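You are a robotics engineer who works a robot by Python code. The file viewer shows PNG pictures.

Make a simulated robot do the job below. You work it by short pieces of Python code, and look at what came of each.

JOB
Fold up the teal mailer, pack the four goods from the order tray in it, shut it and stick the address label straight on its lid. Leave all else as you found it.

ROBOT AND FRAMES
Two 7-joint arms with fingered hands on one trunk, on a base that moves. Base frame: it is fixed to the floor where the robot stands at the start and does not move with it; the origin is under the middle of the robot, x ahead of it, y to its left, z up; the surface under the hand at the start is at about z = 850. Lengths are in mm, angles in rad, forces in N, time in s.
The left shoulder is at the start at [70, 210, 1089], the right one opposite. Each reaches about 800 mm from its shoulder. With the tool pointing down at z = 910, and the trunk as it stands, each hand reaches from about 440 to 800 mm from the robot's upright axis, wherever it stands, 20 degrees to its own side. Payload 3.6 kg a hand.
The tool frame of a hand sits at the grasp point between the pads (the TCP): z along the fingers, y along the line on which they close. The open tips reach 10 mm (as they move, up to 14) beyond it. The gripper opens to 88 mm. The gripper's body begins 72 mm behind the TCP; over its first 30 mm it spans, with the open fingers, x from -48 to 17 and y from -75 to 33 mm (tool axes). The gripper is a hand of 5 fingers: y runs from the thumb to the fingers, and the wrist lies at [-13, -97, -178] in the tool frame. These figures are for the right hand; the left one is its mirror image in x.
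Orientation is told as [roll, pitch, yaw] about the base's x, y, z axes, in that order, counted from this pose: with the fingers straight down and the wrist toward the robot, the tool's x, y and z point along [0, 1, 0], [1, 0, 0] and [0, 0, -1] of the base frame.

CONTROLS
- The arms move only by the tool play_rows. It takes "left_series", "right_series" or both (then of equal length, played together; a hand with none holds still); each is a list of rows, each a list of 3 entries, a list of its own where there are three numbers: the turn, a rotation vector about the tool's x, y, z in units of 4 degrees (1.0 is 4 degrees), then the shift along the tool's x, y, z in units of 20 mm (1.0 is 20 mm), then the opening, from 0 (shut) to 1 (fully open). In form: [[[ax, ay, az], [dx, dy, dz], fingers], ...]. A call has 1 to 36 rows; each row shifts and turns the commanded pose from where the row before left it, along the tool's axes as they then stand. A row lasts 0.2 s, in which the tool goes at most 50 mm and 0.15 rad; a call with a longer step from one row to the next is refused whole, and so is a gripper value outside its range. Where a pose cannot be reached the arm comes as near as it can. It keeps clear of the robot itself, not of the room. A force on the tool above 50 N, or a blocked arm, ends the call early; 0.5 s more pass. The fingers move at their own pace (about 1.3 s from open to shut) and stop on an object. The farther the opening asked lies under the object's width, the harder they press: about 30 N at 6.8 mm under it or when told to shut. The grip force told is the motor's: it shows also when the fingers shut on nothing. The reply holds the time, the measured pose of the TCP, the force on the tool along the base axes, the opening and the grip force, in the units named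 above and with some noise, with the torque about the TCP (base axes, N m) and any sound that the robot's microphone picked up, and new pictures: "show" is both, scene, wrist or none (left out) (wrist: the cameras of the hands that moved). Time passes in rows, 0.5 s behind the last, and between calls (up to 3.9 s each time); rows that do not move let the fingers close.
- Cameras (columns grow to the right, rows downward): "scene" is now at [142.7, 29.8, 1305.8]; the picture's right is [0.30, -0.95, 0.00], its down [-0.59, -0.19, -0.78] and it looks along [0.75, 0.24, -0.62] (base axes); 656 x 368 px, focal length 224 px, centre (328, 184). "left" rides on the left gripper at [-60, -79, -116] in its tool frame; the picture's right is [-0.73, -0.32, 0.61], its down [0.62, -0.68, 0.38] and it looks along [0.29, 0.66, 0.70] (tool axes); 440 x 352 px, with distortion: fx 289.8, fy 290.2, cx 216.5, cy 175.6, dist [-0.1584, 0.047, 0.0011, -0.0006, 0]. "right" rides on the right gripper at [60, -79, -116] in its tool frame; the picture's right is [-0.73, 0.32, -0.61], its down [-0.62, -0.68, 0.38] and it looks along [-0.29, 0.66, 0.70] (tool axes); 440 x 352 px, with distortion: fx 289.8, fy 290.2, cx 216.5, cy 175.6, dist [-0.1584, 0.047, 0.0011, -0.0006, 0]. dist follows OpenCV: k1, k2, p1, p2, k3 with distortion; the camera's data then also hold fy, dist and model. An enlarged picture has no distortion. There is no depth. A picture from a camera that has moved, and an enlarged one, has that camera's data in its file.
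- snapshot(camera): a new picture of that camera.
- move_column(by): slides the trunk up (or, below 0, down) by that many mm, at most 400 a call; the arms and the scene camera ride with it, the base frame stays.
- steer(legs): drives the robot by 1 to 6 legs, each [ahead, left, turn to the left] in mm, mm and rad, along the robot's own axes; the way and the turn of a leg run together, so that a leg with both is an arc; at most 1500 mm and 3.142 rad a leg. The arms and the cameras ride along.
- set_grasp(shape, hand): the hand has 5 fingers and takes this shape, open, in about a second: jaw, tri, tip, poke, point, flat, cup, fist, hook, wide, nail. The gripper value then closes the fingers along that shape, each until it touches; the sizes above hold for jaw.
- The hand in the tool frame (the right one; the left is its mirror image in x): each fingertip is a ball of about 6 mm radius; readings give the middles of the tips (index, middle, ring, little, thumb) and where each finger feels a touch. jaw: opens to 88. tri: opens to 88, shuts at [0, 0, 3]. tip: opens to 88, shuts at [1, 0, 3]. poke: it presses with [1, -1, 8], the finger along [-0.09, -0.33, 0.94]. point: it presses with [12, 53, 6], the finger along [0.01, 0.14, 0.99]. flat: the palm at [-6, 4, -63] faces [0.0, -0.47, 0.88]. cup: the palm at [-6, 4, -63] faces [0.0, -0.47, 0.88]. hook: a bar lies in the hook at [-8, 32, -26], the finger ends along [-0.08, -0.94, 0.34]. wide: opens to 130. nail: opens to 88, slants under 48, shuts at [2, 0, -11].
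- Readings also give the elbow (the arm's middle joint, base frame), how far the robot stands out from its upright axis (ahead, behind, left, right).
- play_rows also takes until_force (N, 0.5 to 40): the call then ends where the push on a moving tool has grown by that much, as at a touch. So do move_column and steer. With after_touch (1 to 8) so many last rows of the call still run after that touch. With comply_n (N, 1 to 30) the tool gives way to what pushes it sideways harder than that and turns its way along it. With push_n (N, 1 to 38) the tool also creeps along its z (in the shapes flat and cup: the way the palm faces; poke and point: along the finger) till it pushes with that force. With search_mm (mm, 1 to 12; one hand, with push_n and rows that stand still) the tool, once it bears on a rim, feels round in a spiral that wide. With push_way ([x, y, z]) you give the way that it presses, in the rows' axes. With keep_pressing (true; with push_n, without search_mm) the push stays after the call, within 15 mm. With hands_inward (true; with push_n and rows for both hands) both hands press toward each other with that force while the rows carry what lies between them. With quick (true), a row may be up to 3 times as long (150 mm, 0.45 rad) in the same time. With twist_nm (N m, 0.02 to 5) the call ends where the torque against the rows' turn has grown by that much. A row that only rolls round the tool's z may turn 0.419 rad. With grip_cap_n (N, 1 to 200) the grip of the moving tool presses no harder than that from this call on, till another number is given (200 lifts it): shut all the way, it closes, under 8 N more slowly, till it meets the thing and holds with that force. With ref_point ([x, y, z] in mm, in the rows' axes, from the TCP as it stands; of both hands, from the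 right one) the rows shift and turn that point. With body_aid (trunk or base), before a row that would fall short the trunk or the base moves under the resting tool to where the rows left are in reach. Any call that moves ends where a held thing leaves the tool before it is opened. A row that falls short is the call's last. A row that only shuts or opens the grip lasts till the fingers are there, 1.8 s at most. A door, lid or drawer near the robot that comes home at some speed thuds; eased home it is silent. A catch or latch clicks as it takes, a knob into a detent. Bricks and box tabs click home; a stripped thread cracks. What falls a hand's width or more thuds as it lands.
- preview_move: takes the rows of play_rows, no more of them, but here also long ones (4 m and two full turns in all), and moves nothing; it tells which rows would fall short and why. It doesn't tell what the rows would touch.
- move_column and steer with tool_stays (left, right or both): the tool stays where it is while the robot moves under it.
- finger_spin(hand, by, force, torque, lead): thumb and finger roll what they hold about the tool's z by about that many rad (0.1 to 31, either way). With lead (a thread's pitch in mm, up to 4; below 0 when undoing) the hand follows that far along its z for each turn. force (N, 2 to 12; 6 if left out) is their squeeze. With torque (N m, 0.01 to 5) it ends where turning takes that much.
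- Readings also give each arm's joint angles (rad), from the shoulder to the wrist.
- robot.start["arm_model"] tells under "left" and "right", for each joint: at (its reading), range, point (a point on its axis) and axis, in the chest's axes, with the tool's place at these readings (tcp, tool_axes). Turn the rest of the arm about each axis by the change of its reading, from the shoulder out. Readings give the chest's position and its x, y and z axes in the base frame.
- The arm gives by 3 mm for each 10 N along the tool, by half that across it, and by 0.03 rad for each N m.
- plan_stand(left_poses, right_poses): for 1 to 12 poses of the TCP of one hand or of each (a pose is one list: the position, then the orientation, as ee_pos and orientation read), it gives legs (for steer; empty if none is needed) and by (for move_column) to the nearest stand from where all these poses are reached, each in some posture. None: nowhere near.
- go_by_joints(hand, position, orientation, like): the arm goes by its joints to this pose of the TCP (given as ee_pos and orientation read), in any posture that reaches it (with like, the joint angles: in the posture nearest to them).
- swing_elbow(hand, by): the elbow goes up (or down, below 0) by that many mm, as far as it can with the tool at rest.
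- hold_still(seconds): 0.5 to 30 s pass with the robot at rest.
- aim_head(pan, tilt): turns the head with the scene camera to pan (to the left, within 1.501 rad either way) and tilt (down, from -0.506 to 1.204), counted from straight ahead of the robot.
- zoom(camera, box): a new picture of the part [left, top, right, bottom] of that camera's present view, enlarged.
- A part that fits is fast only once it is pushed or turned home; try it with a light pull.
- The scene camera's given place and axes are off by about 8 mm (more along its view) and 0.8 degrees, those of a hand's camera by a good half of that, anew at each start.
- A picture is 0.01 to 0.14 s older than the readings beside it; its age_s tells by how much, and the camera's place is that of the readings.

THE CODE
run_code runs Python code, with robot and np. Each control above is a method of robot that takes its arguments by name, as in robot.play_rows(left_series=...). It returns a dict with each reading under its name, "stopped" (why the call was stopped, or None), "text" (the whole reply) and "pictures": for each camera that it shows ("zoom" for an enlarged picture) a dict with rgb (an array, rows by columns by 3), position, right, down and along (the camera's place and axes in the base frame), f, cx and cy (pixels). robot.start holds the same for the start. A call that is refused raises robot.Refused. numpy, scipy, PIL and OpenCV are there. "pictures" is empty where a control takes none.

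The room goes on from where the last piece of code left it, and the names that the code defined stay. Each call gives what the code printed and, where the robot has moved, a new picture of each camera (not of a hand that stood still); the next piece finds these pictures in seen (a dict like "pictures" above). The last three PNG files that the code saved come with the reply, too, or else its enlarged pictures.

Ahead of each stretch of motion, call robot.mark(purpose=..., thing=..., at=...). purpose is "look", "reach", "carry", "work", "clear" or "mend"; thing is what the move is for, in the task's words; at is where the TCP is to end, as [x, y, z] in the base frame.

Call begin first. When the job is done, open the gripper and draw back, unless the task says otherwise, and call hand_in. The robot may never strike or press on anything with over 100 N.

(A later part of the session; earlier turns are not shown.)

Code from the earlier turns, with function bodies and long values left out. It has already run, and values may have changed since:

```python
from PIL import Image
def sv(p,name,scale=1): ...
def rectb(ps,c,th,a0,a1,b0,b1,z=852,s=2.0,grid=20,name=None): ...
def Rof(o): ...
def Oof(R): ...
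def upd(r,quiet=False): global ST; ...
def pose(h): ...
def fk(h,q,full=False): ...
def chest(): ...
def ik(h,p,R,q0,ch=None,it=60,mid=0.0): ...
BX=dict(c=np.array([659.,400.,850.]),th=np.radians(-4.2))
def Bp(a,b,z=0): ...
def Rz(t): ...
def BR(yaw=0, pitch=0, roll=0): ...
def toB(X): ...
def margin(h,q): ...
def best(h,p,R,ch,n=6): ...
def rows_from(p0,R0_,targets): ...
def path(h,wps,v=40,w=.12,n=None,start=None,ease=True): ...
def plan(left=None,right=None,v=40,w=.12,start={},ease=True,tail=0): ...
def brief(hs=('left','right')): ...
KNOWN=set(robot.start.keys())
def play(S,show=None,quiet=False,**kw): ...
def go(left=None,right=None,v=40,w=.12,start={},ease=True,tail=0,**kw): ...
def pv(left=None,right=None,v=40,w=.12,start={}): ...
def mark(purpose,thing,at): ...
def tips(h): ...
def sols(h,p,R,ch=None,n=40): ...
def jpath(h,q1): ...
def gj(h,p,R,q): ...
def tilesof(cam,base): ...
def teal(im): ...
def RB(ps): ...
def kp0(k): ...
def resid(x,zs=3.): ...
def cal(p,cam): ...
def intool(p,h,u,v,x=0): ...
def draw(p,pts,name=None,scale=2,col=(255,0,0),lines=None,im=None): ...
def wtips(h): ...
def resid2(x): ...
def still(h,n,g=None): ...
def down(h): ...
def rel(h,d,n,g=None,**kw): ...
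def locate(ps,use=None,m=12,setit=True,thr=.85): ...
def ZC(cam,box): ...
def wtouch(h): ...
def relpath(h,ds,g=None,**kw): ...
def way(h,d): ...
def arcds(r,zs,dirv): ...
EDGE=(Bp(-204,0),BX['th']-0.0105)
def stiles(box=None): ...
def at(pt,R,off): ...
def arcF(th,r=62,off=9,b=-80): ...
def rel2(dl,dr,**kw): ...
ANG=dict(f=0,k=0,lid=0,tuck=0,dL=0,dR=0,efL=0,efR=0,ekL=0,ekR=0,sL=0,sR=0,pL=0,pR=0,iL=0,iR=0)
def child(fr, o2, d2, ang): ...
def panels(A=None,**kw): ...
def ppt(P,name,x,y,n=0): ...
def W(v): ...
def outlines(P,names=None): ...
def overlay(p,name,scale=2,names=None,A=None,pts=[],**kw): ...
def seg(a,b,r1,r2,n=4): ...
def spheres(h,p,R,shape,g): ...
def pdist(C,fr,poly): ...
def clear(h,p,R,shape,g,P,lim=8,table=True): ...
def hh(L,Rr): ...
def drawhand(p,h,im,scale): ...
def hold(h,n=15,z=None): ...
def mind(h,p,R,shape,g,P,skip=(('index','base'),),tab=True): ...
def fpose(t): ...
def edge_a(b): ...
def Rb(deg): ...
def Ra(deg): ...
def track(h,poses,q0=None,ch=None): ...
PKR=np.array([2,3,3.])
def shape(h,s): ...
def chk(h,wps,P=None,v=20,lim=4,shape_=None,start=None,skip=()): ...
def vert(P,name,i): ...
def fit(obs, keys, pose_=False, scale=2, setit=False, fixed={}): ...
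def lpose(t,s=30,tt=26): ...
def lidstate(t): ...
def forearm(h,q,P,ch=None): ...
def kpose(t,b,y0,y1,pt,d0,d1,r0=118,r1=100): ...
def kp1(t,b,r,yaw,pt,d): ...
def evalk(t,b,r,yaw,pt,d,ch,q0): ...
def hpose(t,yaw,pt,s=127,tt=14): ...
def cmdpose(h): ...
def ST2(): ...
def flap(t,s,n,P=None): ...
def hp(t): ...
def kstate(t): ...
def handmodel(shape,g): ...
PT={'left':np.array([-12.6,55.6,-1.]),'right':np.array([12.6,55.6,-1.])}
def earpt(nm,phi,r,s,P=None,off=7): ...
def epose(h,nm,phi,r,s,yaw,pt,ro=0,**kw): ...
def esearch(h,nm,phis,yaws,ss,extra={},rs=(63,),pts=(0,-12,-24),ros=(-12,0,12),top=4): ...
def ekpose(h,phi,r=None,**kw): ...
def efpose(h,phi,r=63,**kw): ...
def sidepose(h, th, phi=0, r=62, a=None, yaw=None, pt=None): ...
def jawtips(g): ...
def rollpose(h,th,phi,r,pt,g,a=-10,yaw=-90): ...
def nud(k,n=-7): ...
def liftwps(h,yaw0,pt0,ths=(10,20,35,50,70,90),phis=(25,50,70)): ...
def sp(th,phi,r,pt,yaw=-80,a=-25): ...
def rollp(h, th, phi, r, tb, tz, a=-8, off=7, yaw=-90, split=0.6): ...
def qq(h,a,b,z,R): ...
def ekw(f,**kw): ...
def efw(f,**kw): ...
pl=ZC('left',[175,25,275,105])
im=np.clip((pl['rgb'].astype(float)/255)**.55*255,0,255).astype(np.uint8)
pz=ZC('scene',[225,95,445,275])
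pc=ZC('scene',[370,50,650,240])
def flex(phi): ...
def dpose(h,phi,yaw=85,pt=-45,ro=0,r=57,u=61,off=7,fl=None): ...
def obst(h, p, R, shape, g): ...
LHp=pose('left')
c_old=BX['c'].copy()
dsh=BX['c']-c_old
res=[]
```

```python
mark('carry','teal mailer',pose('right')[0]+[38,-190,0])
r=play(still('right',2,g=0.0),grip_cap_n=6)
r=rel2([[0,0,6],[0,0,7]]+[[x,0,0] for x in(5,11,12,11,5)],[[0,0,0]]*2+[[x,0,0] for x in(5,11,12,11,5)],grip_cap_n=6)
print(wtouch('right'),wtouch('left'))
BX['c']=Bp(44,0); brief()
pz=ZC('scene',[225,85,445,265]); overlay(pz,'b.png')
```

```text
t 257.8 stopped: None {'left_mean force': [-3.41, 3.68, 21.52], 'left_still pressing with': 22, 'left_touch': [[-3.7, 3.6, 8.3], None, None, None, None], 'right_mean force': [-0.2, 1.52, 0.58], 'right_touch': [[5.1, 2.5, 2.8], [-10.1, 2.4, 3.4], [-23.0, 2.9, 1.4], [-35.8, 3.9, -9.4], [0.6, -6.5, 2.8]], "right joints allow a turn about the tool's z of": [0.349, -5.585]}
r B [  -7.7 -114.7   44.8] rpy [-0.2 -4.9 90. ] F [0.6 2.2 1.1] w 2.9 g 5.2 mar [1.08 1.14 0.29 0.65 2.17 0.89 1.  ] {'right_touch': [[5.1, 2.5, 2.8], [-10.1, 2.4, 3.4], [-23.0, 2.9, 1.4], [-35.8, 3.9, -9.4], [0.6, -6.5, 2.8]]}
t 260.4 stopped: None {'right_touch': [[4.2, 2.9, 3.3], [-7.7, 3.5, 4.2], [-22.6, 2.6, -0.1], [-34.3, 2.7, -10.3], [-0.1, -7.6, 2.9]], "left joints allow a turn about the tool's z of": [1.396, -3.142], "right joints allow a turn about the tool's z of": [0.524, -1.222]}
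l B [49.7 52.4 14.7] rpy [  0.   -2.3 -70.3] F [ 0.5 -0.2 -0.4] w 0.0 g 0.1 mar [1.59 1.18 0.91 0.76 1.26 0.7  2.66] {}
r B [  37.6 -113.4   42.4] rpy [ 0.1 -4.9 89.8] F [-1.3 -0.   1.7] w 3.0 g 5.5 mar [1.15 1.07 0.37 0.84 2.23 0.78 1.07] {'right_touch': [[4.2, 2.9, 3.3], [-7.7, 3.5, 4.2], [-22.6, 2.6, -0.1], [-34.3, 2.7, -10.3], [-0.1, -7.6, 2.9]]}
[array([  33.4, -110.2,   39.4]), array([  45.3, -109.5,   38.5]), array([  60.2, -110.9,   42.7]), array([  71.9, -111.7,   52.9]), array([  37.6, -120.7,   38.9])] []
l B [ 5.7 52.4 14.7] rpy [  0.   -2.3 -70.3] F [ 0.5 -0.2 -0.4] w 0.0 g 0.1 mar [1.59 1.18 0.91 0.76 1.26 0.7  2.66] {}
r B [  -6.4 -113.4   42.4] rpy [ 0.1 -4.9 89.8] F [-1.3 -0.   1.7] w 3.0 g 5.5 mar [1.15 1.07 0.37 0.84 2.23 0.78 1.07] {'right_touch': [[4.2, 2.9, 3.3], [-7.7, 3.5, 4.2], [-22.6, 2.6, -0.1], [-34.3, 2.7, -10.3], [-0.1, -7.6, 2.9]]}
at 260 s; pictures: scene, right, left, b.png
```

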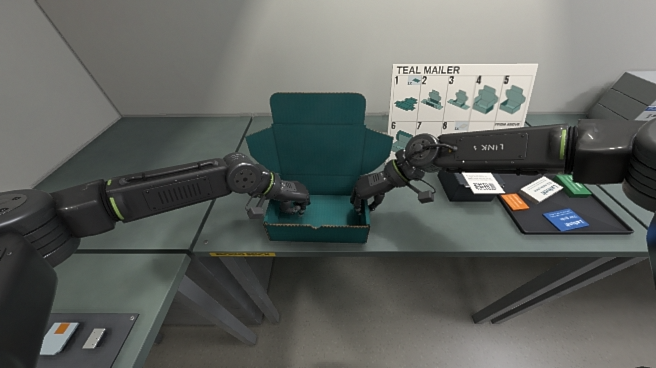

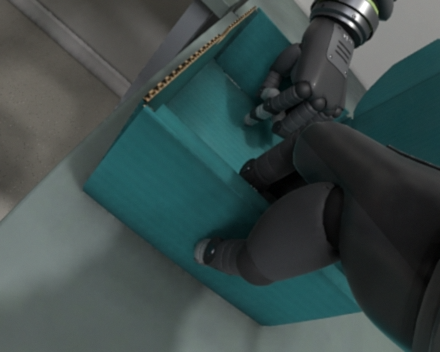

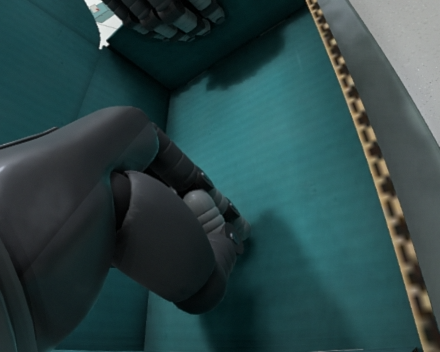

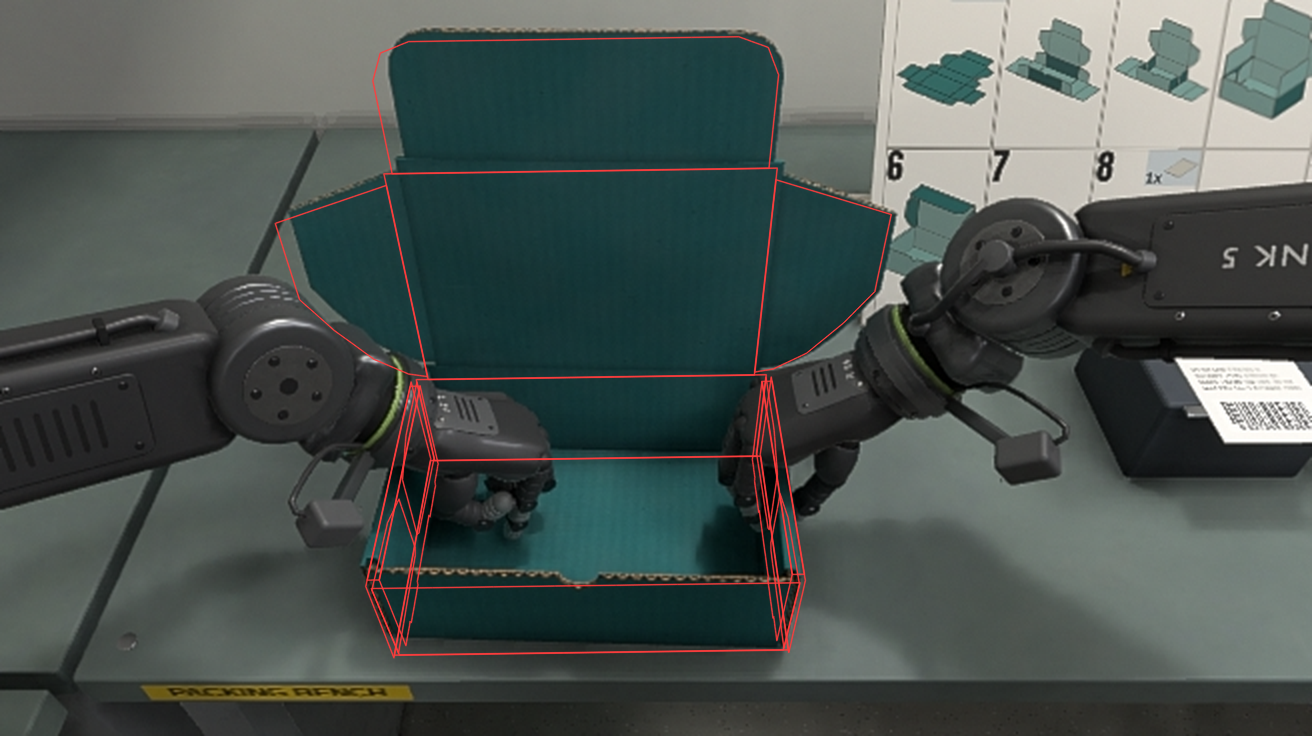

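```python
p_before=pose('right')[0].copy()
r=upd(robot.steer(legs=[[0,-190,0]])); print(r['stopped'],r['robot x, y, heading'],{k:v for k,v in r.items() if k not in KNOWN})
BX['c']=BX['c']+np.r_[(pose('right')[0]-p_before)[:2],0]; BX['c']=Bp(7,0); BX['th']-=np.radians(3.3); brief()
pz=ZC('scene',[225,85,445,265]); overlay(pz,'b.png')
```

```text
None [58.4, 205.0, -0.031] {'right_touch': [[6.2, 4.4, 2.7], [-7.8, 2.2, 3.8], [-22.4, 1.2, 0.2], None, [-0.2, -6.1, 3.1]]}
l B [-4.1 53.  15.9] rpy [  0.   -2.3 -67.1] F [ 0.2 -0.6 -0.1] w 0.0 g 0.0 mar [1.59 1.19 0.91 0.75 1.26 0.7  2.67] {}
r B [  -6.9 -113.9   43.4] rpy [ 0.1 -4.7 93.2] F [ 0.1 -0.7  2.2] w 2.8 g 5.6 mar [1.15 1.07 0.37 0.84 2.23 0.78 1.07] {'right_touch': [[6.2, 4.4, 2.7], [-7.8, 2.2, 3.8], [-22.4, 1.2, 0.2], None, [-0.2, -6.1, 3.1]]}
at 263 s; pictures: scene, right, left, b.png
```

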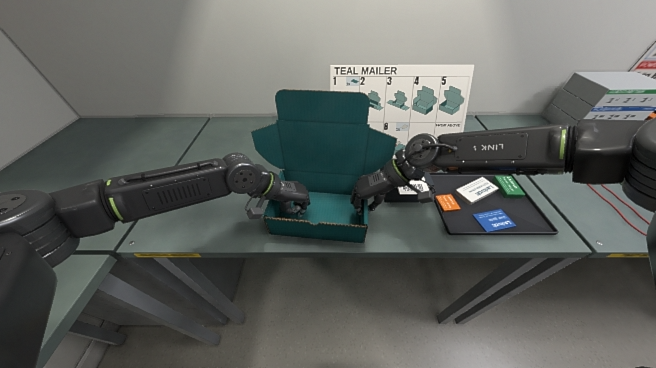

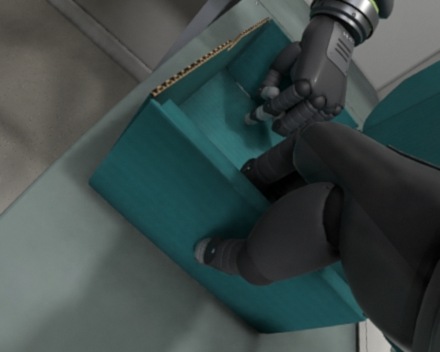

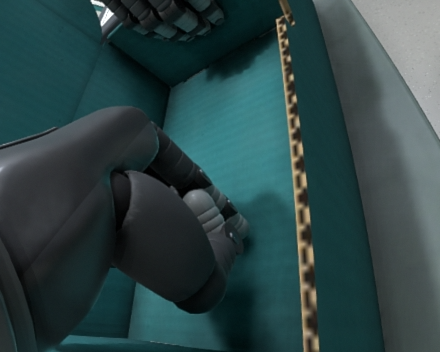

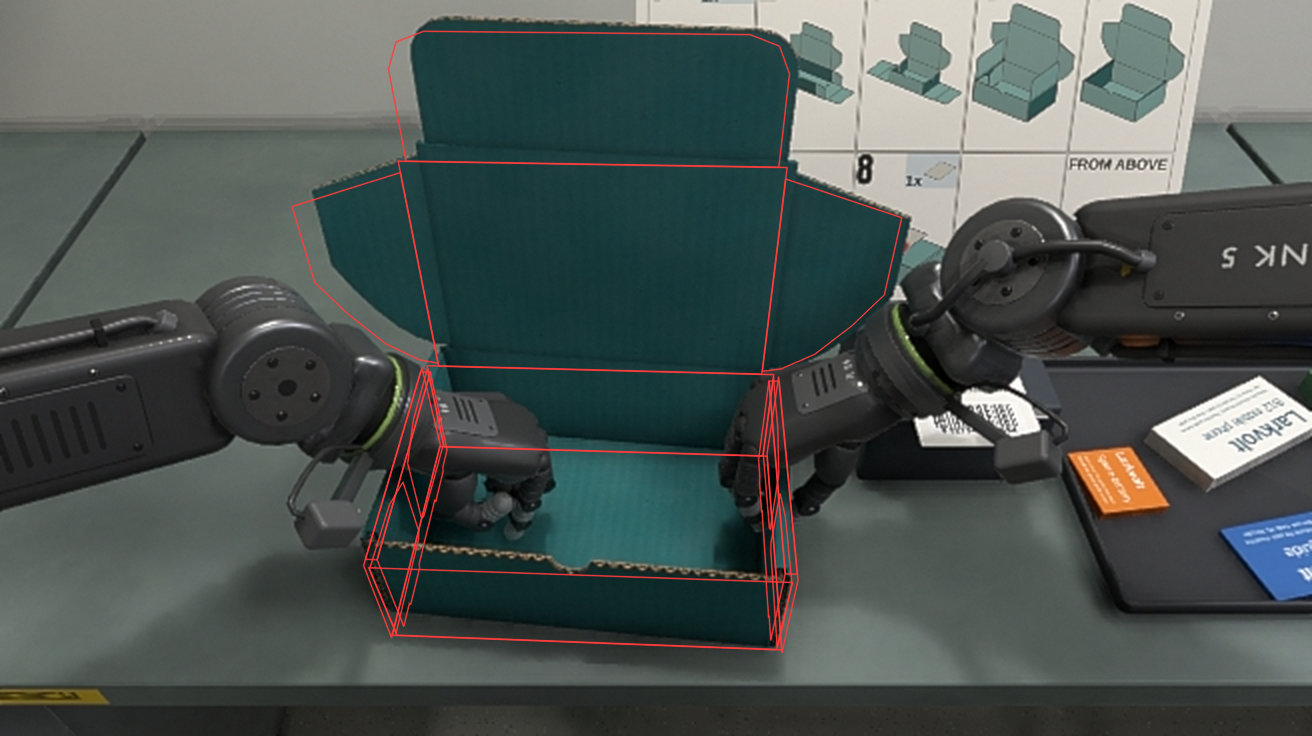

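```python
obs=[(pz,313,191,'dL',5),(pz,909,217,'dR',5),(pz,418,144,'lid',(149.5,107)),(pz,796,161,'lid',(149.5,-107)),(pz,367,543,'f',(76.7,-114.8)),(pz,790,580,'f',(76.7,114.8)),(pz,394,612,'f',(0,-114.8)),(pz,779,648,'f',(0,114.8))]
x=fit(obs,['k','f'],pose_=True,setit=True); print(BX,np.degrees(BX['th'])); overlay(pz,'b.png'); brief()
print(mind('left',*pose('left'),'poke',1.,panels()))
```

```text
{'k': 85.9, 'f': 88.4} pose [ 7.52 -0.82 -3.32] res mm [3.  1.2 1.2 0.7 1.2 3.1 1.8 5.5]
{'c': array([570.7 , 215.65, 850.  ]), 'th': np.float64(-0.14521102912905798)} -8.319979107846281
l B [-14.7  53.1  15.9] rpy [  0.   -2.3 -63.8] F [ 0.2 -0.6 -0.1] w 0.0 g 0.0 mar [1.59 1.19 0.91 0.75 1.26 0.7  2.67] {}
r B [  -7.8 -113.8   43.4] rpy [ 0.1 -4.7 96.5] F [ 0.1 -0.7  2.2] w 2.8 g 5.6 mar [1.15 1.07 0.37 0.84 2.23 0.78 1.07] {'right_touch': [[6.2, 4.4, 2.7], [-7.8, 2.2, 3.8], [-22.4, 1.2, 0.2], None, [-0.2, -6.1, 3.1]]}
(9.8, 'thumb2', 'iL')
at 263 s; pictures: b.png
```

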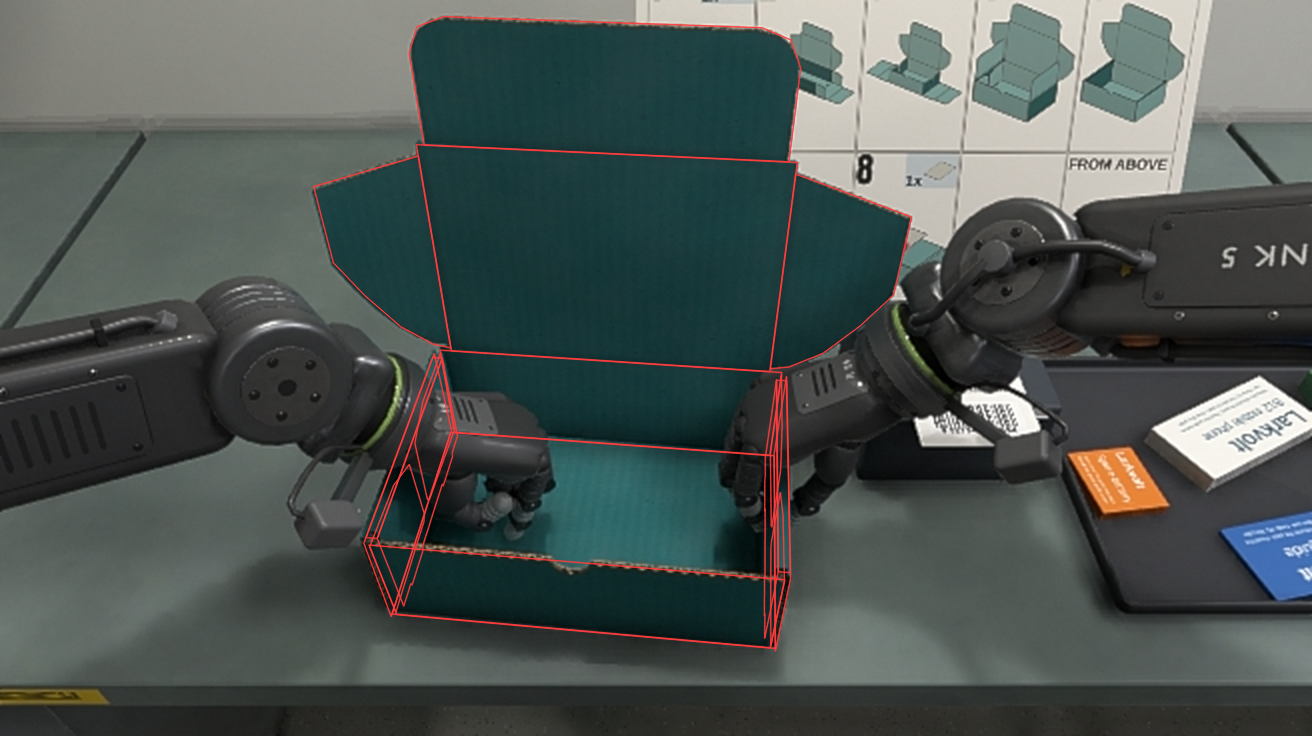

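```python
p,R=pose('right')
r=go(right=[(p+[0,0,.5],Rz(np.radians(7))@R)],w=.04,grip_cap_n=6)
mark('work','floor of the teal mailer (hold down)',pose('left')[0]+[0,0,-5])
r=hold('left',22)
piv=p.copy(); a_=np.radians(6); BX['c']=np.r_[(piv+Rz(a_)@(BX['c']-piv))[:2],850]; BX['th']+=a_
pz=ZC('scene',[225,85,445,265]); overlay(pz,'b.png')
```

```text
t 264.9 stopped: None {'right_touch': [[6.4, 5.6, 2.9], [-8.1, 1.8, 2.4], None, None, [0.1, -6.2, 3.3]], "right joints allow a turn about the tool's z of": [0.524, -1.047]}
r B [  -9.9 -112.8   43.1] rpy [ -0.2  -4.7 103.3] F [ 1.   0.3 -0.3] w 2.6 g 5.9 mar [1.19 1.06 0.42 0.89 2.24 0.67 1.18] {'right_touch': [[6.4, 5.6, 2.9], [-8.1, 1.8, 2.4], None, None, [0.1, -6.2, 3.3]]}
t 267.5 stopped: None {'left_mean force': [0.91, -1.22, 16.13], 'left_still pressing with': 22, 'left_touch': [[-5.2, -1.0, 6.3], None, None, None, None], 'right_mean force': [1.13, 0.66, -1.77], 'right_touch': [[5.9, 5.4, 3.3], [-8.8, 2.5, 2.9], None, None, [-1.2, -6.0, 3.4]], "left joints allow a turn about the tool's z of": [1.571, -3.142]}
l B [-13.2  51.9  10. ] rpy [  0.3  -2.6 -63.8] F [ 0.8 -0.8 23.5] w 0.0 g 0.0 mar [1.61 1.18 0.91 0.77 1.26 0.71 2.65] {'left_touch': [[-5.2, -1.0, 6.3], None, None, None, None]}
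touch [array([-18.2,  50.2,   3.6]), None, None, None, None]
at 268 s; pictures: scene, right, left, b.png
```

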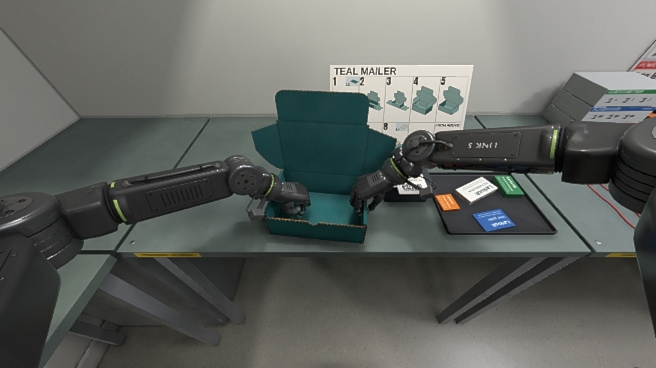

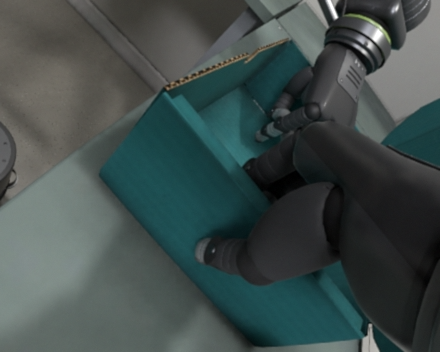

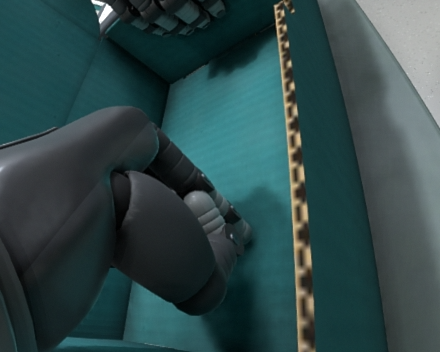

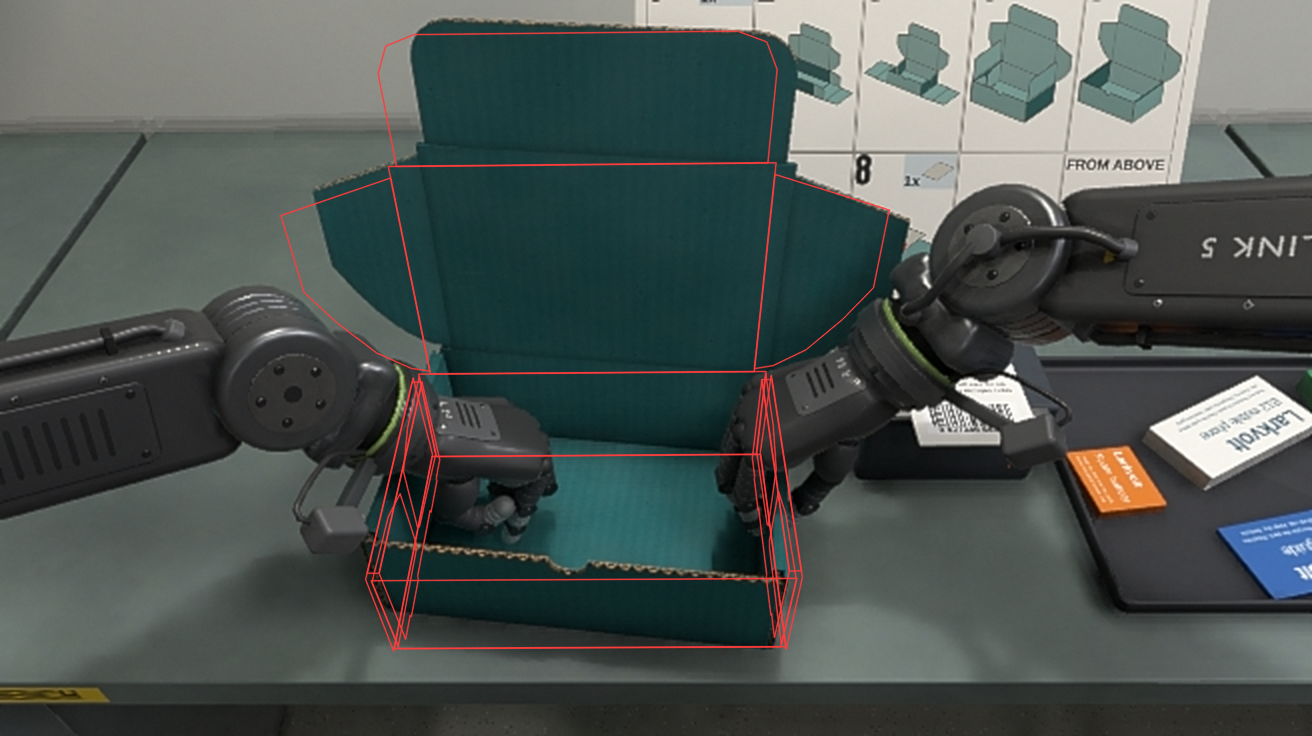

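```python
BX['c']=np.array([570.7,215.65,850.]); BX['th']=-0.14521
obs=[(pz,314,191,'dL',5),(pz,909,218,'dR',5),(pz,418,144,'lid',(149.5,107)),(pz,796,162,'lid',(149.5,-107)),(pz,369,543,'f',(76.7,-114.8)),(pz,783,578,'f',(76.7,114.8)),(pz,395,612,'f',(0,-114.8)),(pz,772,645,'f',(0,114.8))]
x=fit(obs,['k','f'],pose_=True,setit=True); print(BX,np.degrees(BX['th'])); overlay(pz,'b.png'); brief()
def flex(phi): return float(np.interp(phi,[0,8,20,40,60,90,128],[0,6,13,9,5,0,-4])), float(np.interp(phi,[0,3,85,110],[86.3,89.5,89.5,86.5]))
for yaw,pt,ro in[(90,-40,6),(88,-35,10),(95,-40,0)]:
    print(yaw,pt,ro); seq=[]
    for phi in(-6,0,20,60,90,128):
        p,R,P=dpose('right',phi,np.interp(phi,[0,128],[yaw,80]),pt,ro*np.interp(phi,[0,90],[1,0])); seq.append((p,R))
        print('  ',phi,toB(p).round(0),clear('right',p,R,'point',1.,P,6),obst('right',p,R,'point',1.))
    print(track('right',seq)[0])
```

```text
{'k': 86.2, 'f': 88.1} pose [ 0.41 -0.56 -0.04] res mm [2.5 0.8 1.2 0.4 0.2 0.2 1.2 1.7]
{'c': array([571.02, 215.04, 850.  ]), 'th': np.float64(-0.14595353891908336)} -8.36252178506188
l B [-13.7  52.4  10. ] rpy [  0.3  -2.6 -63.7] F [ 0.8 -0.8 23.5] w 0.0 g 0.0 mar [1.61 1.18 0.91 0.77 1.26 0.71 2.65] {'left_touch': [[-5.2, -1.0, 6.3], None, None, None, None]}
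r B [ -11.4 -113.1   43.8] rpy [ -0.2  -4.7 103.4] F [ 1.  -0.3 -2.1] w 3.7 g 6.3 mar [1.19 1.06 0.42 0.9  2.25 0.67 1.18] {'right_touch': [[5.9, 5.4, 3.3], [-8.8, 2.5, 2.9], None, None, [-1.2, -6.0, 3.4]]}
90 -40 6
   -6 [ 110. -202.  105.] [('index', 'dR', -1), ('index2', 'dR', -1)] {'disp': 46, 'card': 62}
   0 [ 104. -203.  105.] [('index', 'dR', 0), ('index2', 'dR', 0)] {'disp': 46, 'card': 68}
   20 [  62. -203.  102.] [('index', 'dR', 0)] {'disp': 43, 'card': 115}
   60 [  35. -182.  103.] [('index', 'dR', -2)] {'disp': 44, 'card': 141}
   90 [  29. -155.  108.] [('index', 'dR', -2)] {'disp': 50, 'card': 145}
   128 [  45. -119.  113.] [('index', 'dR', -1)] {'disp': 62, 'card': 125}
[(0.03, 6, 3, 0.01), (0.03, 6, 0, 0.0), (0.27, 6, 0, 0.0), (0.53, 6, 0, 0.0), (0.71, 6, 0, 0.0), (0.83, 6, 0, 0.0)]
88 -35 10
   -6 [ 109. -205.  108.] [('index', 'dR', 0), ('index2', 'dR', 0)] {'disp': 49, 'card': 57}
   0 [ 103. -206.  108.] [('index', 'dR', 0), ('index2', 'dR', 1)] {'disp': 50, 'card': 63}
   20 [  61. -205.  105.] [('index', 'dR', 0)] {'disp': 47, 'card': 113}
   60 [  34. -185.  106.] [('index', 'dR', -2)] {'disp': 49, 'card': 141}
   90 [  28. -158.  112.] [('index', 'dR', -2)] {'disp': 56, 'card': 146}
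   128 [  44. -121.  116.] [('index', 'dR', -1)] {'disp': 69, 'card': 125}
[(0.03, 6, 3, 0.01), (0.03, 6, 1, 0.0), (0.28, 6, 0, 0.0), (0.55, 6, 0, 0.0), (0.74, 6, 0, 0.0), (0.83, 6, 0, 0.0)]
95 -40 0
   -6 [ 113. -202.  106.] [('index', 'dR', -2), ('index2', 'dR', -2)] {'disp': 47, 'card': 60}
   0 [ 108. -203.  106.] [('index', 'dR', -1), ('index2', 'dR', 0)] {'disp': 47, 'card': 66}
   20 [  65. -202.  103.] [('index', 'dR', 0), ('index2', 'dR', 6)] {'disp': 43, 'card': 114}
   60 [  37. -182.  103.] [('index', 'dR', -2)] {'disp': 44, 'card': 140}
   90 [  30. -155.  108.] [('index', 'dR', -2)] {'disp': 49, 'card': 144}
   128 [  45. -119.  113.] [('index', 'dR', -1)] {'disp': 62, 'card': 125}
[(0.03, 6, 3, 0.01), (0.03, 6, 1, 0.0), (0.26, 6, 0, 0.0), (0.5, 6, 0, 0.0), (0.67, 6, 0, 0.0), (0.83, 6, 0, 0.0)]
at 268 s; pictures: b.png
```

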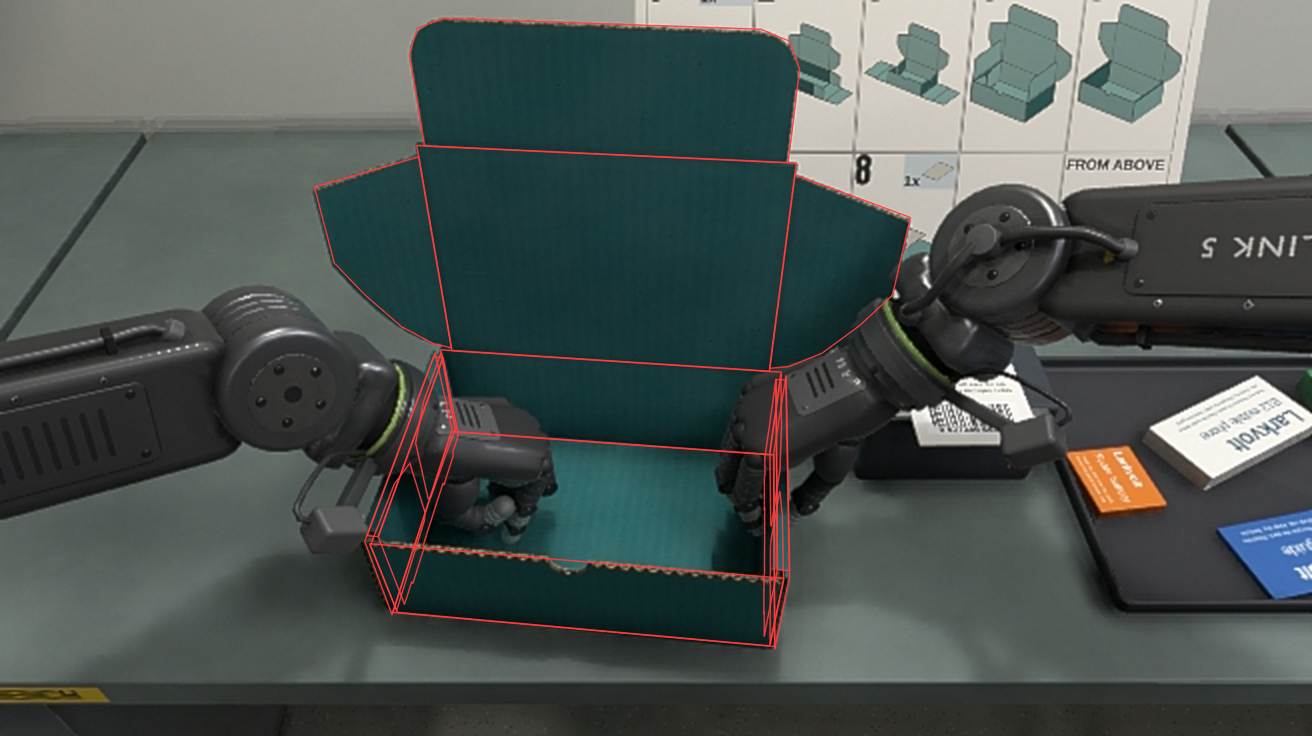

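```python
h='right'
def dw(h,phi,y0=84,**kw):
    p,R,P=dpose(h,phi,np.interp(phi,[0,128],[y0,78]),-38,3*np.interp(phi,[0,90],[1,0]),**kw); return (p,R)
d0=dw(h,-10); t0=toB(d0[0]+d0[1]@PT[h]); print(t0)
p,R=pose(h); b0=toB(p)
out=[(Bp(b0[0],b0[1]-1.5,48),R,.3),(Bp(b0[0],b0[1]-3,88),BR(98,-8),.34),(Bp(0,-160,112),BR(90,-20),.4),(Bp(18,-215,112),BR(86,-32),.5)]
chk(h,out,v=10,lim=2)
print(clear(h,out[-1][0],out[-1][1],'point',1.,panels(),25),obst(h,out[-1][0],out[-1][1],'point',1.))
app=[qq(h,65,-196,140,BR(84,-37,2)),qq(h,t0[0]-3,-192,t0[2],d0[1]),d0]
chk(h,app,v=8,lim=6,shape_='point',start=out[-1][:2])
sw=[dw(h,f) for f in(0,8,20,40,60,90,110,126)]
r=pv(right=out+[(w[0],w[1]) for w in app+sw],v=25)
```

```text
[ 101.97 -161.92  138.03]
right 18 [(0, [('thumb', 'efR', 0), ('thumb', 'sR', -3), ('thumb2', 'sR', 2), ('index', 'efR', 2), ('index', 'iR', -2), ('index2', 'iR', 0), ('others', 'iR', 2)])]
[] {'disp': 56, 'card': 163}
right 17 []
20 rows: every row is in reach
right fingertips at the last pose, as now bent (base frame): [[595.0, 98.0, 967.0], [607.0, 91.0, 965.0], [618.0, 84.0, 966.0], [629.0, 75.0, 975.0], [593.0, 83.0, 955.0]]
at 268 s; pictures: scene
```

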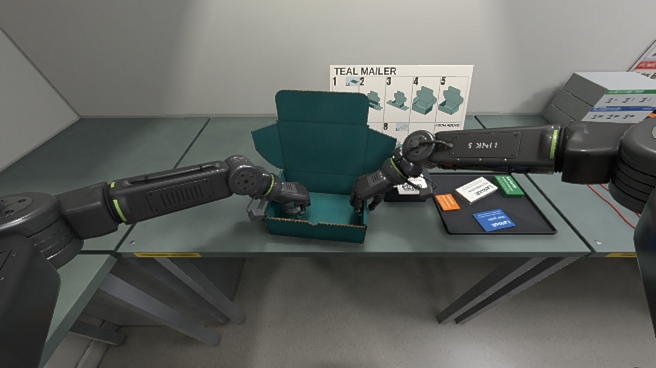

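```python
mark('reach','right dust flap of the teal mailer',d0[0])
r=play(still('right',1,g=.3),grip_cap_n=200,quiet=True)
r=go(right=out[1:],v=30)
shape('right','point')
r=go(right=app,v=24); print(toB(wtips('right')[0]).round(1))
mark('work','right dust flap of the teal mailer',sw[-1][0])
r=go(right=sw[:4],v=14,w=.08); print(toB(wtips('right')[0]).round(1),wtouch('right')); brief(['left'])
l,k=flex(40)
pz=ZC('scene',[270,80,450,230]); overlay(pz,'a.png',dR=40,lid=l,k=k)
```

```text
t 272.7 stopped: None {'left_still pressing with': 22, 'left_touch': [[-3.9, 2.0, 8.3], None, None, None, None], "right joints allow a turn about the tool's z of": [0.873, -0.698]}
r B [  20.  -213.6  112.1] rpy [  0.1 -32.2  86.3] F [-0.3 -0.8 -0.4] w 43.2 g 0.0 mar [1.39 1.46 0.71 0.92 2.62 0.55 1.49] {}
right point None [[11.8, 53.3, -0.1], [-7.8, -5.8, -45.0], [-22.1, -8.7, -48.2], [-31.6, -9.0, -50.8], [15.4, 28.3, -23.3]] 0.1
t 276.4 stopped: None {'left_still pressing with': 22, 'left_touch': [[-4.5, 4.2, 8.7], None, None, None, None], "right joints allow a turn about the tool's z of": [1.222, -0.175]}
r B [ 108.6 -205.9  106.6] rpy [  3.  -38.   83.8] F [-0.4 -0.2  0. ] w 0.1 g 0.1 mar [1.52 1.2  0.81 0.98 2.77 0.29 1.58] {}
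[ 100.8 -164.6  138.6]
t 278.2 stopped: None {'left_still pressing with': 22, 'left_touch': [[-4.1, 5.0, 8.7], None, None, None, None], 'right_touch': [[14.3, 56.3, 4.6], None, None, None, None], "right joints allow a turn about the tool's z of": [3.84, -0.698]}
r B [  42.7 -196.3  102.3] rpy [  1.8 -37.9  81.9] F [ 2.3 -1.  -0.7] w 80.5 g 0.1 mar [1.47 1.44 0.74 1.01 2.77 0.59 1.6 ] {'right_touch': [[14.3, 56.3, 4.6], None, None, None, None]}
[  38.  -155.1  133.7] [array([  35. , -147.8,  133.6]), None, None, None, None]
l B [-15.8  55.   11.2] rpy [  0.1  -2.6 -63.7] F [-4.8  8.  22.9] w 0.0 g 0.0 mar [1.6  1.19 0.92 0.76 1.26 0.7  2.65] {'left_touch': [[-4.1, 5.0, 8.7], None, None, None, None]}
at 279 s; pictures: scene, right, left, a.png
```

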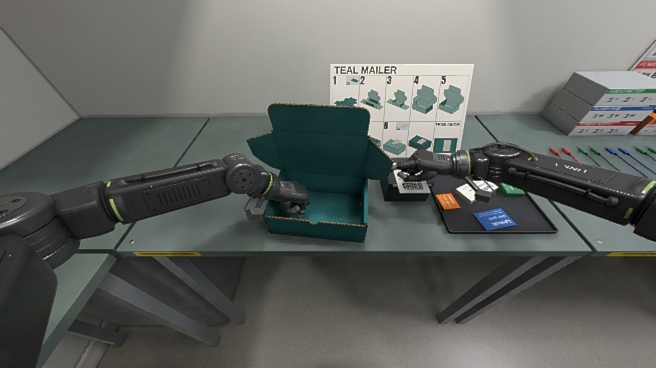

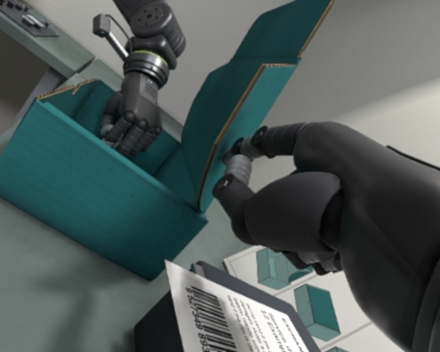

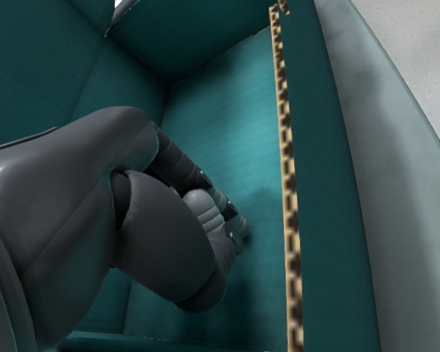

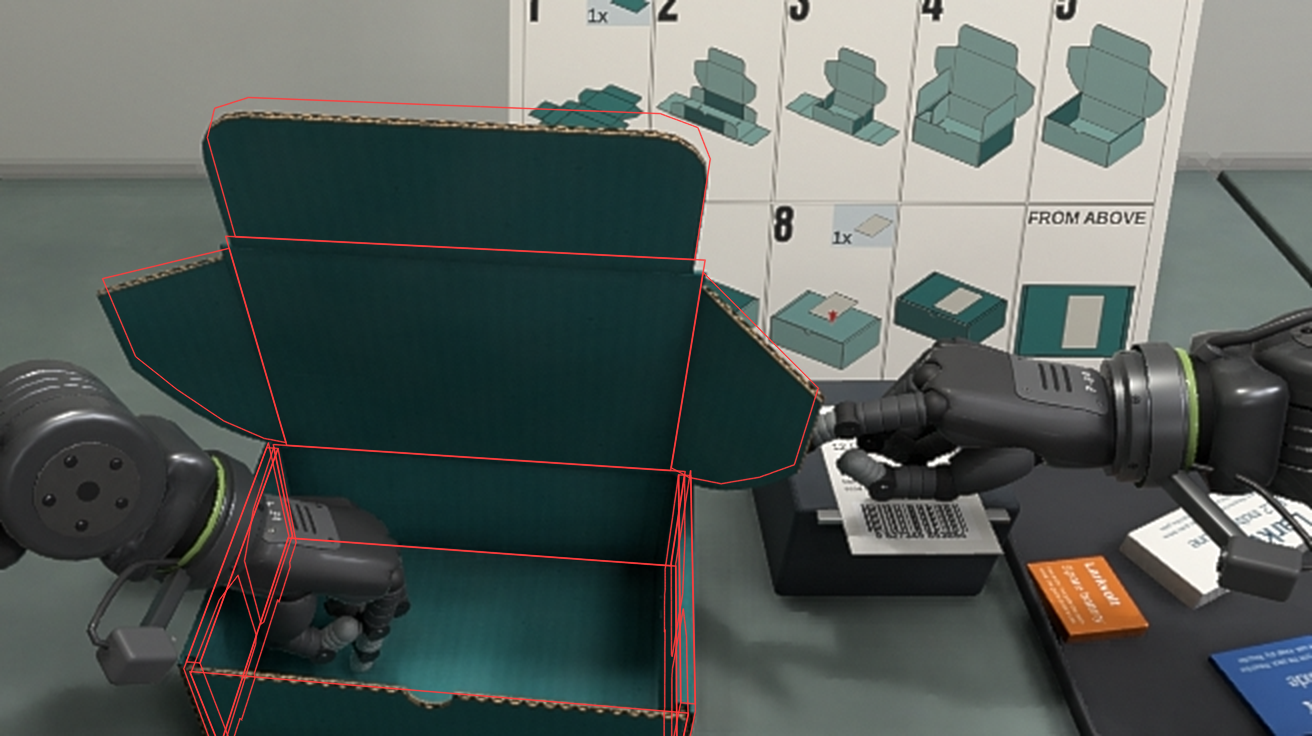

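```python
LAB={}
LAB['r1']=cal(robot.snapshot(camera='right')['pictures']['right'],'right')
LAB['s1']=ZC('scene',[375,160,445,205])
r=go(right=sw[4:],v=14,w=.08); print(toB(wtips('right')[0]).round(1),wtouch('right')); brief(['left'])
l,k=flex(126)
pz=ZC('scene',[270,80,450,230]); overlay(pz,'a.png',dR=126,lid=l,k=k)
r=go(right=[dw(h,110),dw(h,90),dw(h,72,fl=(0,87))],v=18,w=.08); print(wtouch('right'))
pz=ZC('scene',[270,80,450,230]); overlay(pz,'c.png',dR=85,lid=0,k=87)
pr=cal(robot.snapshot(camera='right')['pictures']['right'],'right'); overlay(pr,'b.png',dR=85,lid=0,k=87,names=['lid','dR','tuck','sR'])
```

```text
t 280.6 stopped: None {'left_still pressing with': 22, 'left_touch': [[-4.1, 4.0, 9.0], None, None, None, None], 'right_touch': [[10.0, 58.5, 4.0], None, None, None, None], "right joints allow a turn about the tool's z of": [4.014, -1.571]}
r B [  43.4 -121.1  116.9] rpy [ -0.3 -38.3  78.3] F [-0.1 -2.2 -0.5] w 0.0 g 0.1 mar [1.45 1.35 0.76 0.86 2.77 0.9  1.54] {'right_touch': [[10.0, 58.5, 4.0], None, None, None, None]}
[ 39.9 -77.8 149.4] [array([ 43.4, -71.7, 150. ]), None, None, None, None]
l B [-15.8  55.   11.3] rpy [  0.2  -2.6 -63.7] F [-3.1  7.1 20.6] w 0.0 g 0.1 mar [1.6  1.19 0.92 0.76 1.26 0.7  2.65] {'left_touch': [[-4.1, 4.0, 9.0], None, None, None, None]}
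t 282.3 stopped: None {'left_still pressing with': 22, 'left_touch': [[-3.2, 4.0, 9.9], None, None, None, None], "right joints allow a turn about the tool's z of": [4.014, -1.047]}
r B [  35.1 -173.9  109.7] rpy [  0.8 -37.9  80.4] F [ 0.   0.5 -0.6] w 0.0 g 0.0 mar [1.47 1.44 0.76 0.9  2.75 0.72 1.57] {}
[]
at 282 s; pictures: scene, right, a.png, c.png, b.png
```

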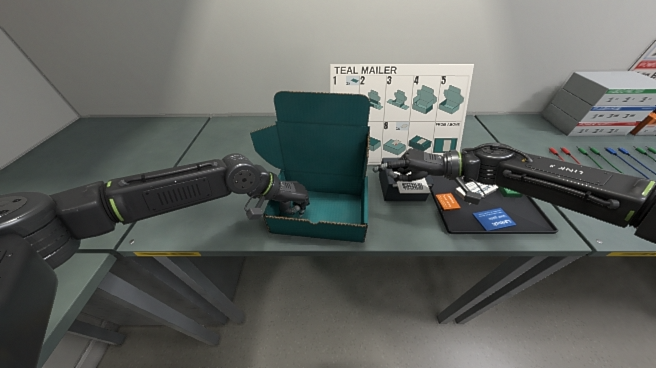

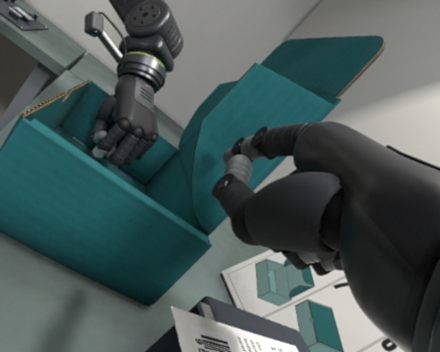

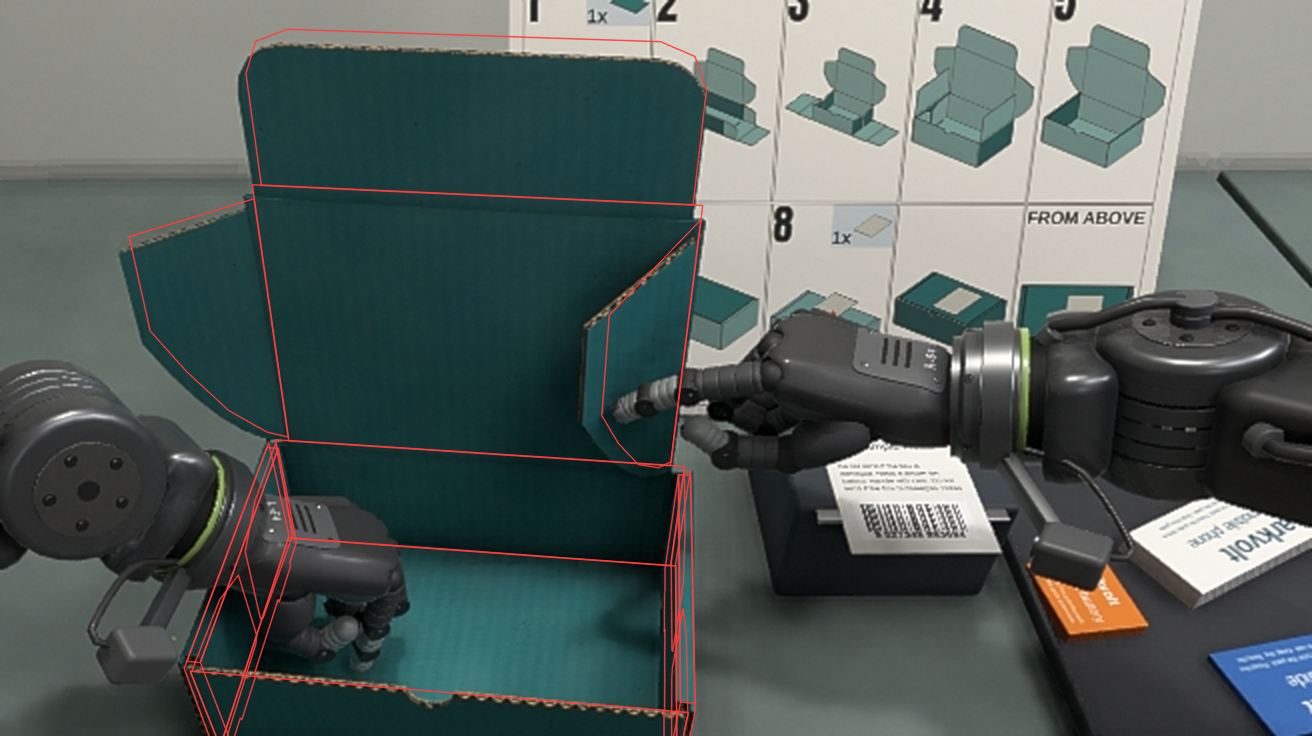

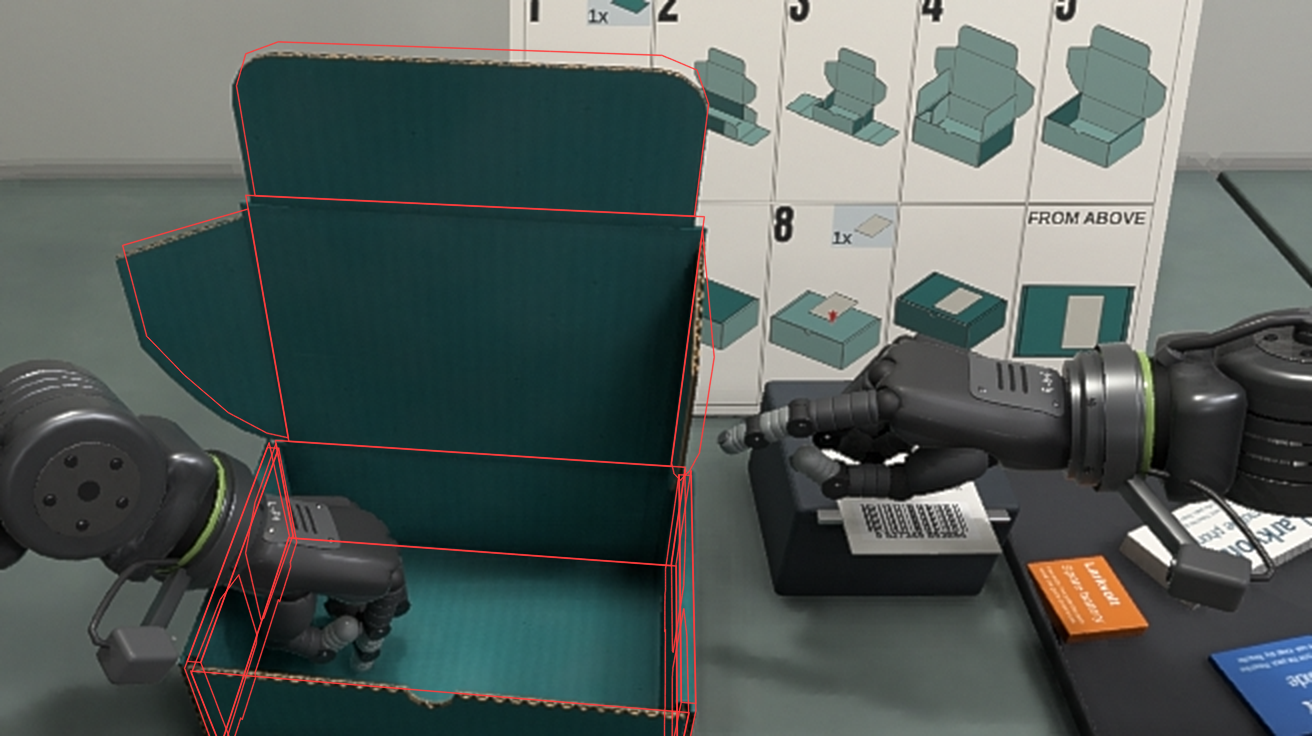

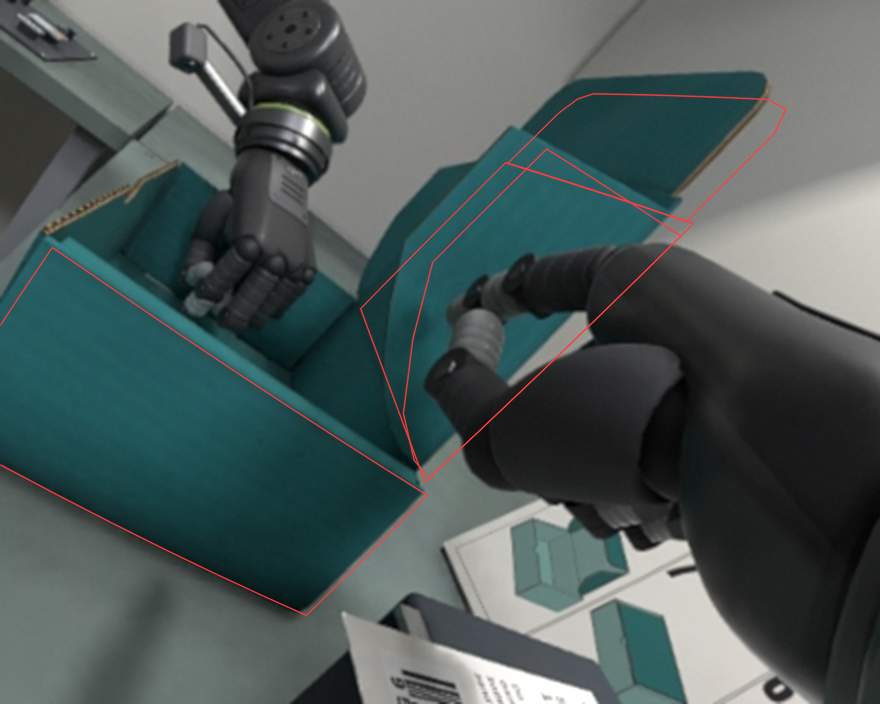

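```python
obs=[(pz,117,259,'dL',5),(pz,243,203,'lid',(149.5,107)),(pz,705,228,'lid',(149.5,-107)),(pr,513,127,'dR',5),(pr,405,240,'dR',4),(pr,682,201,'lid',(149.5,-107))]
x=fit(obs,['lid','dR'],fixed=dict(dR=90,lid=3),setit=True); print(ANG)
def flex(phi): return float(np.interp(phi,[0,8,20,40,60,90,128],[3,8,15,13,9,4,1])), float(np.interp(phi,[0,3,85,110],[86.5,89.5,89.5,86.5]))
P=panels(); res=[]
Lf=[(*dpose('left',f,78,-38)[:2],'point',1.) for f in(90,126)]+[(*pose('left'),'poke',1.)]
for b in(-20,-32,-45):
 for a in(-25,-15,-5):
  for yaw in(35,45,55,65):
   for pt in(-8,0):
    for ro in(0,-6):
      R=BR(yaw,pt,ro); p=at(Bp(a,b,8.5),R,PKR)
      m=min(mind('right',p,R,'poke',1.0,PP) for PP in(P,panels(lid=16,k=90)))
      d=min(hh(x,(p,R,'poke',1.))[0] for x in Lf)
      res.append((min(m[0],d),m,d,b,a,yaw,pt,ro))
res.sort(key=lambda x:-x[0])
for x in res[:10]:
    _,m,d,b,a,yaw,pt,ro=x; R=BR(yaw,pt,ro); p=at(Bp(a,b,8.5),R,PKR)
    print(x,track('right',[(p,R)])[0])
```

```text
{'lid': 5.0, 'dR': 94.9} pose [] res mm [2.8 2.  0.3 4.7 5.9 2. ]
{'f': 88.09006699039124, 'k': 86.209584249771, 'lid': 4.988826739508915, 'tuck': 0, 'dL': 0, 'dR': 94.92174071091611, 'efL': 90, 'efR': 90, 'ekL': 90, 'ekR': 90, 'sL': 90, 'sR': 90, 'pL': 90, 'pR': 90, 'iL': 90, 'iR': 90}
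(16.2, (16.2, 'thumb2', 'f'), 25, -20, -5, 35, -8, 0) [(0.35, 3, 0, 0.0)]
(16, (20.3, 'thumb2', 'f'), 16, -20, -5, 35, 0, -6) [(0.25, 3, 0, 0.0)]
(14.9, (14.9, 'thumb2', 'f'), 19, -20, -15, 35, 0, 0) [(0.24, 3, 0, 0.0)]
(14.9, (14.9, 'thumb2', 'f'), 16, -20, -5, 45, -8, -6) [(0.27, 3, 0, 0.0)]
(13.6, (13.6, 'palm', 'dR'), 26, -32, -5, 35, 0, -6) [(0.24, 3, 0, 0.0)]
(12.9, (12.9, 'wrist', 'dR'), 24, -20, -5, 35, 0, 0) [(0.22, 3, 0, 0.0)]
(12.7, (12.7, 'palm', 'dR'), 20, -32, -15, 45, 0, -6) [(0.29, 3, 0, 0.0)]
(12, (13.8, 'wrist', 'dR'), 12, -20, -5, 45, 0, -6) [(0.27, 3, 0, 0.0)]
(11.6, (11.6, 'thumb2', 'f'), 21, -20, -15, 45, -8, 0) [(0.25, 3, 0, 0.0)]
(11.2, (11.2, 'thumb2', 'f'), 16, -20, -15, 55, -8, -6) [(0.25, 3, 0, 0.0)]
at 282 s; pictures: none, as the robot has not moved
```

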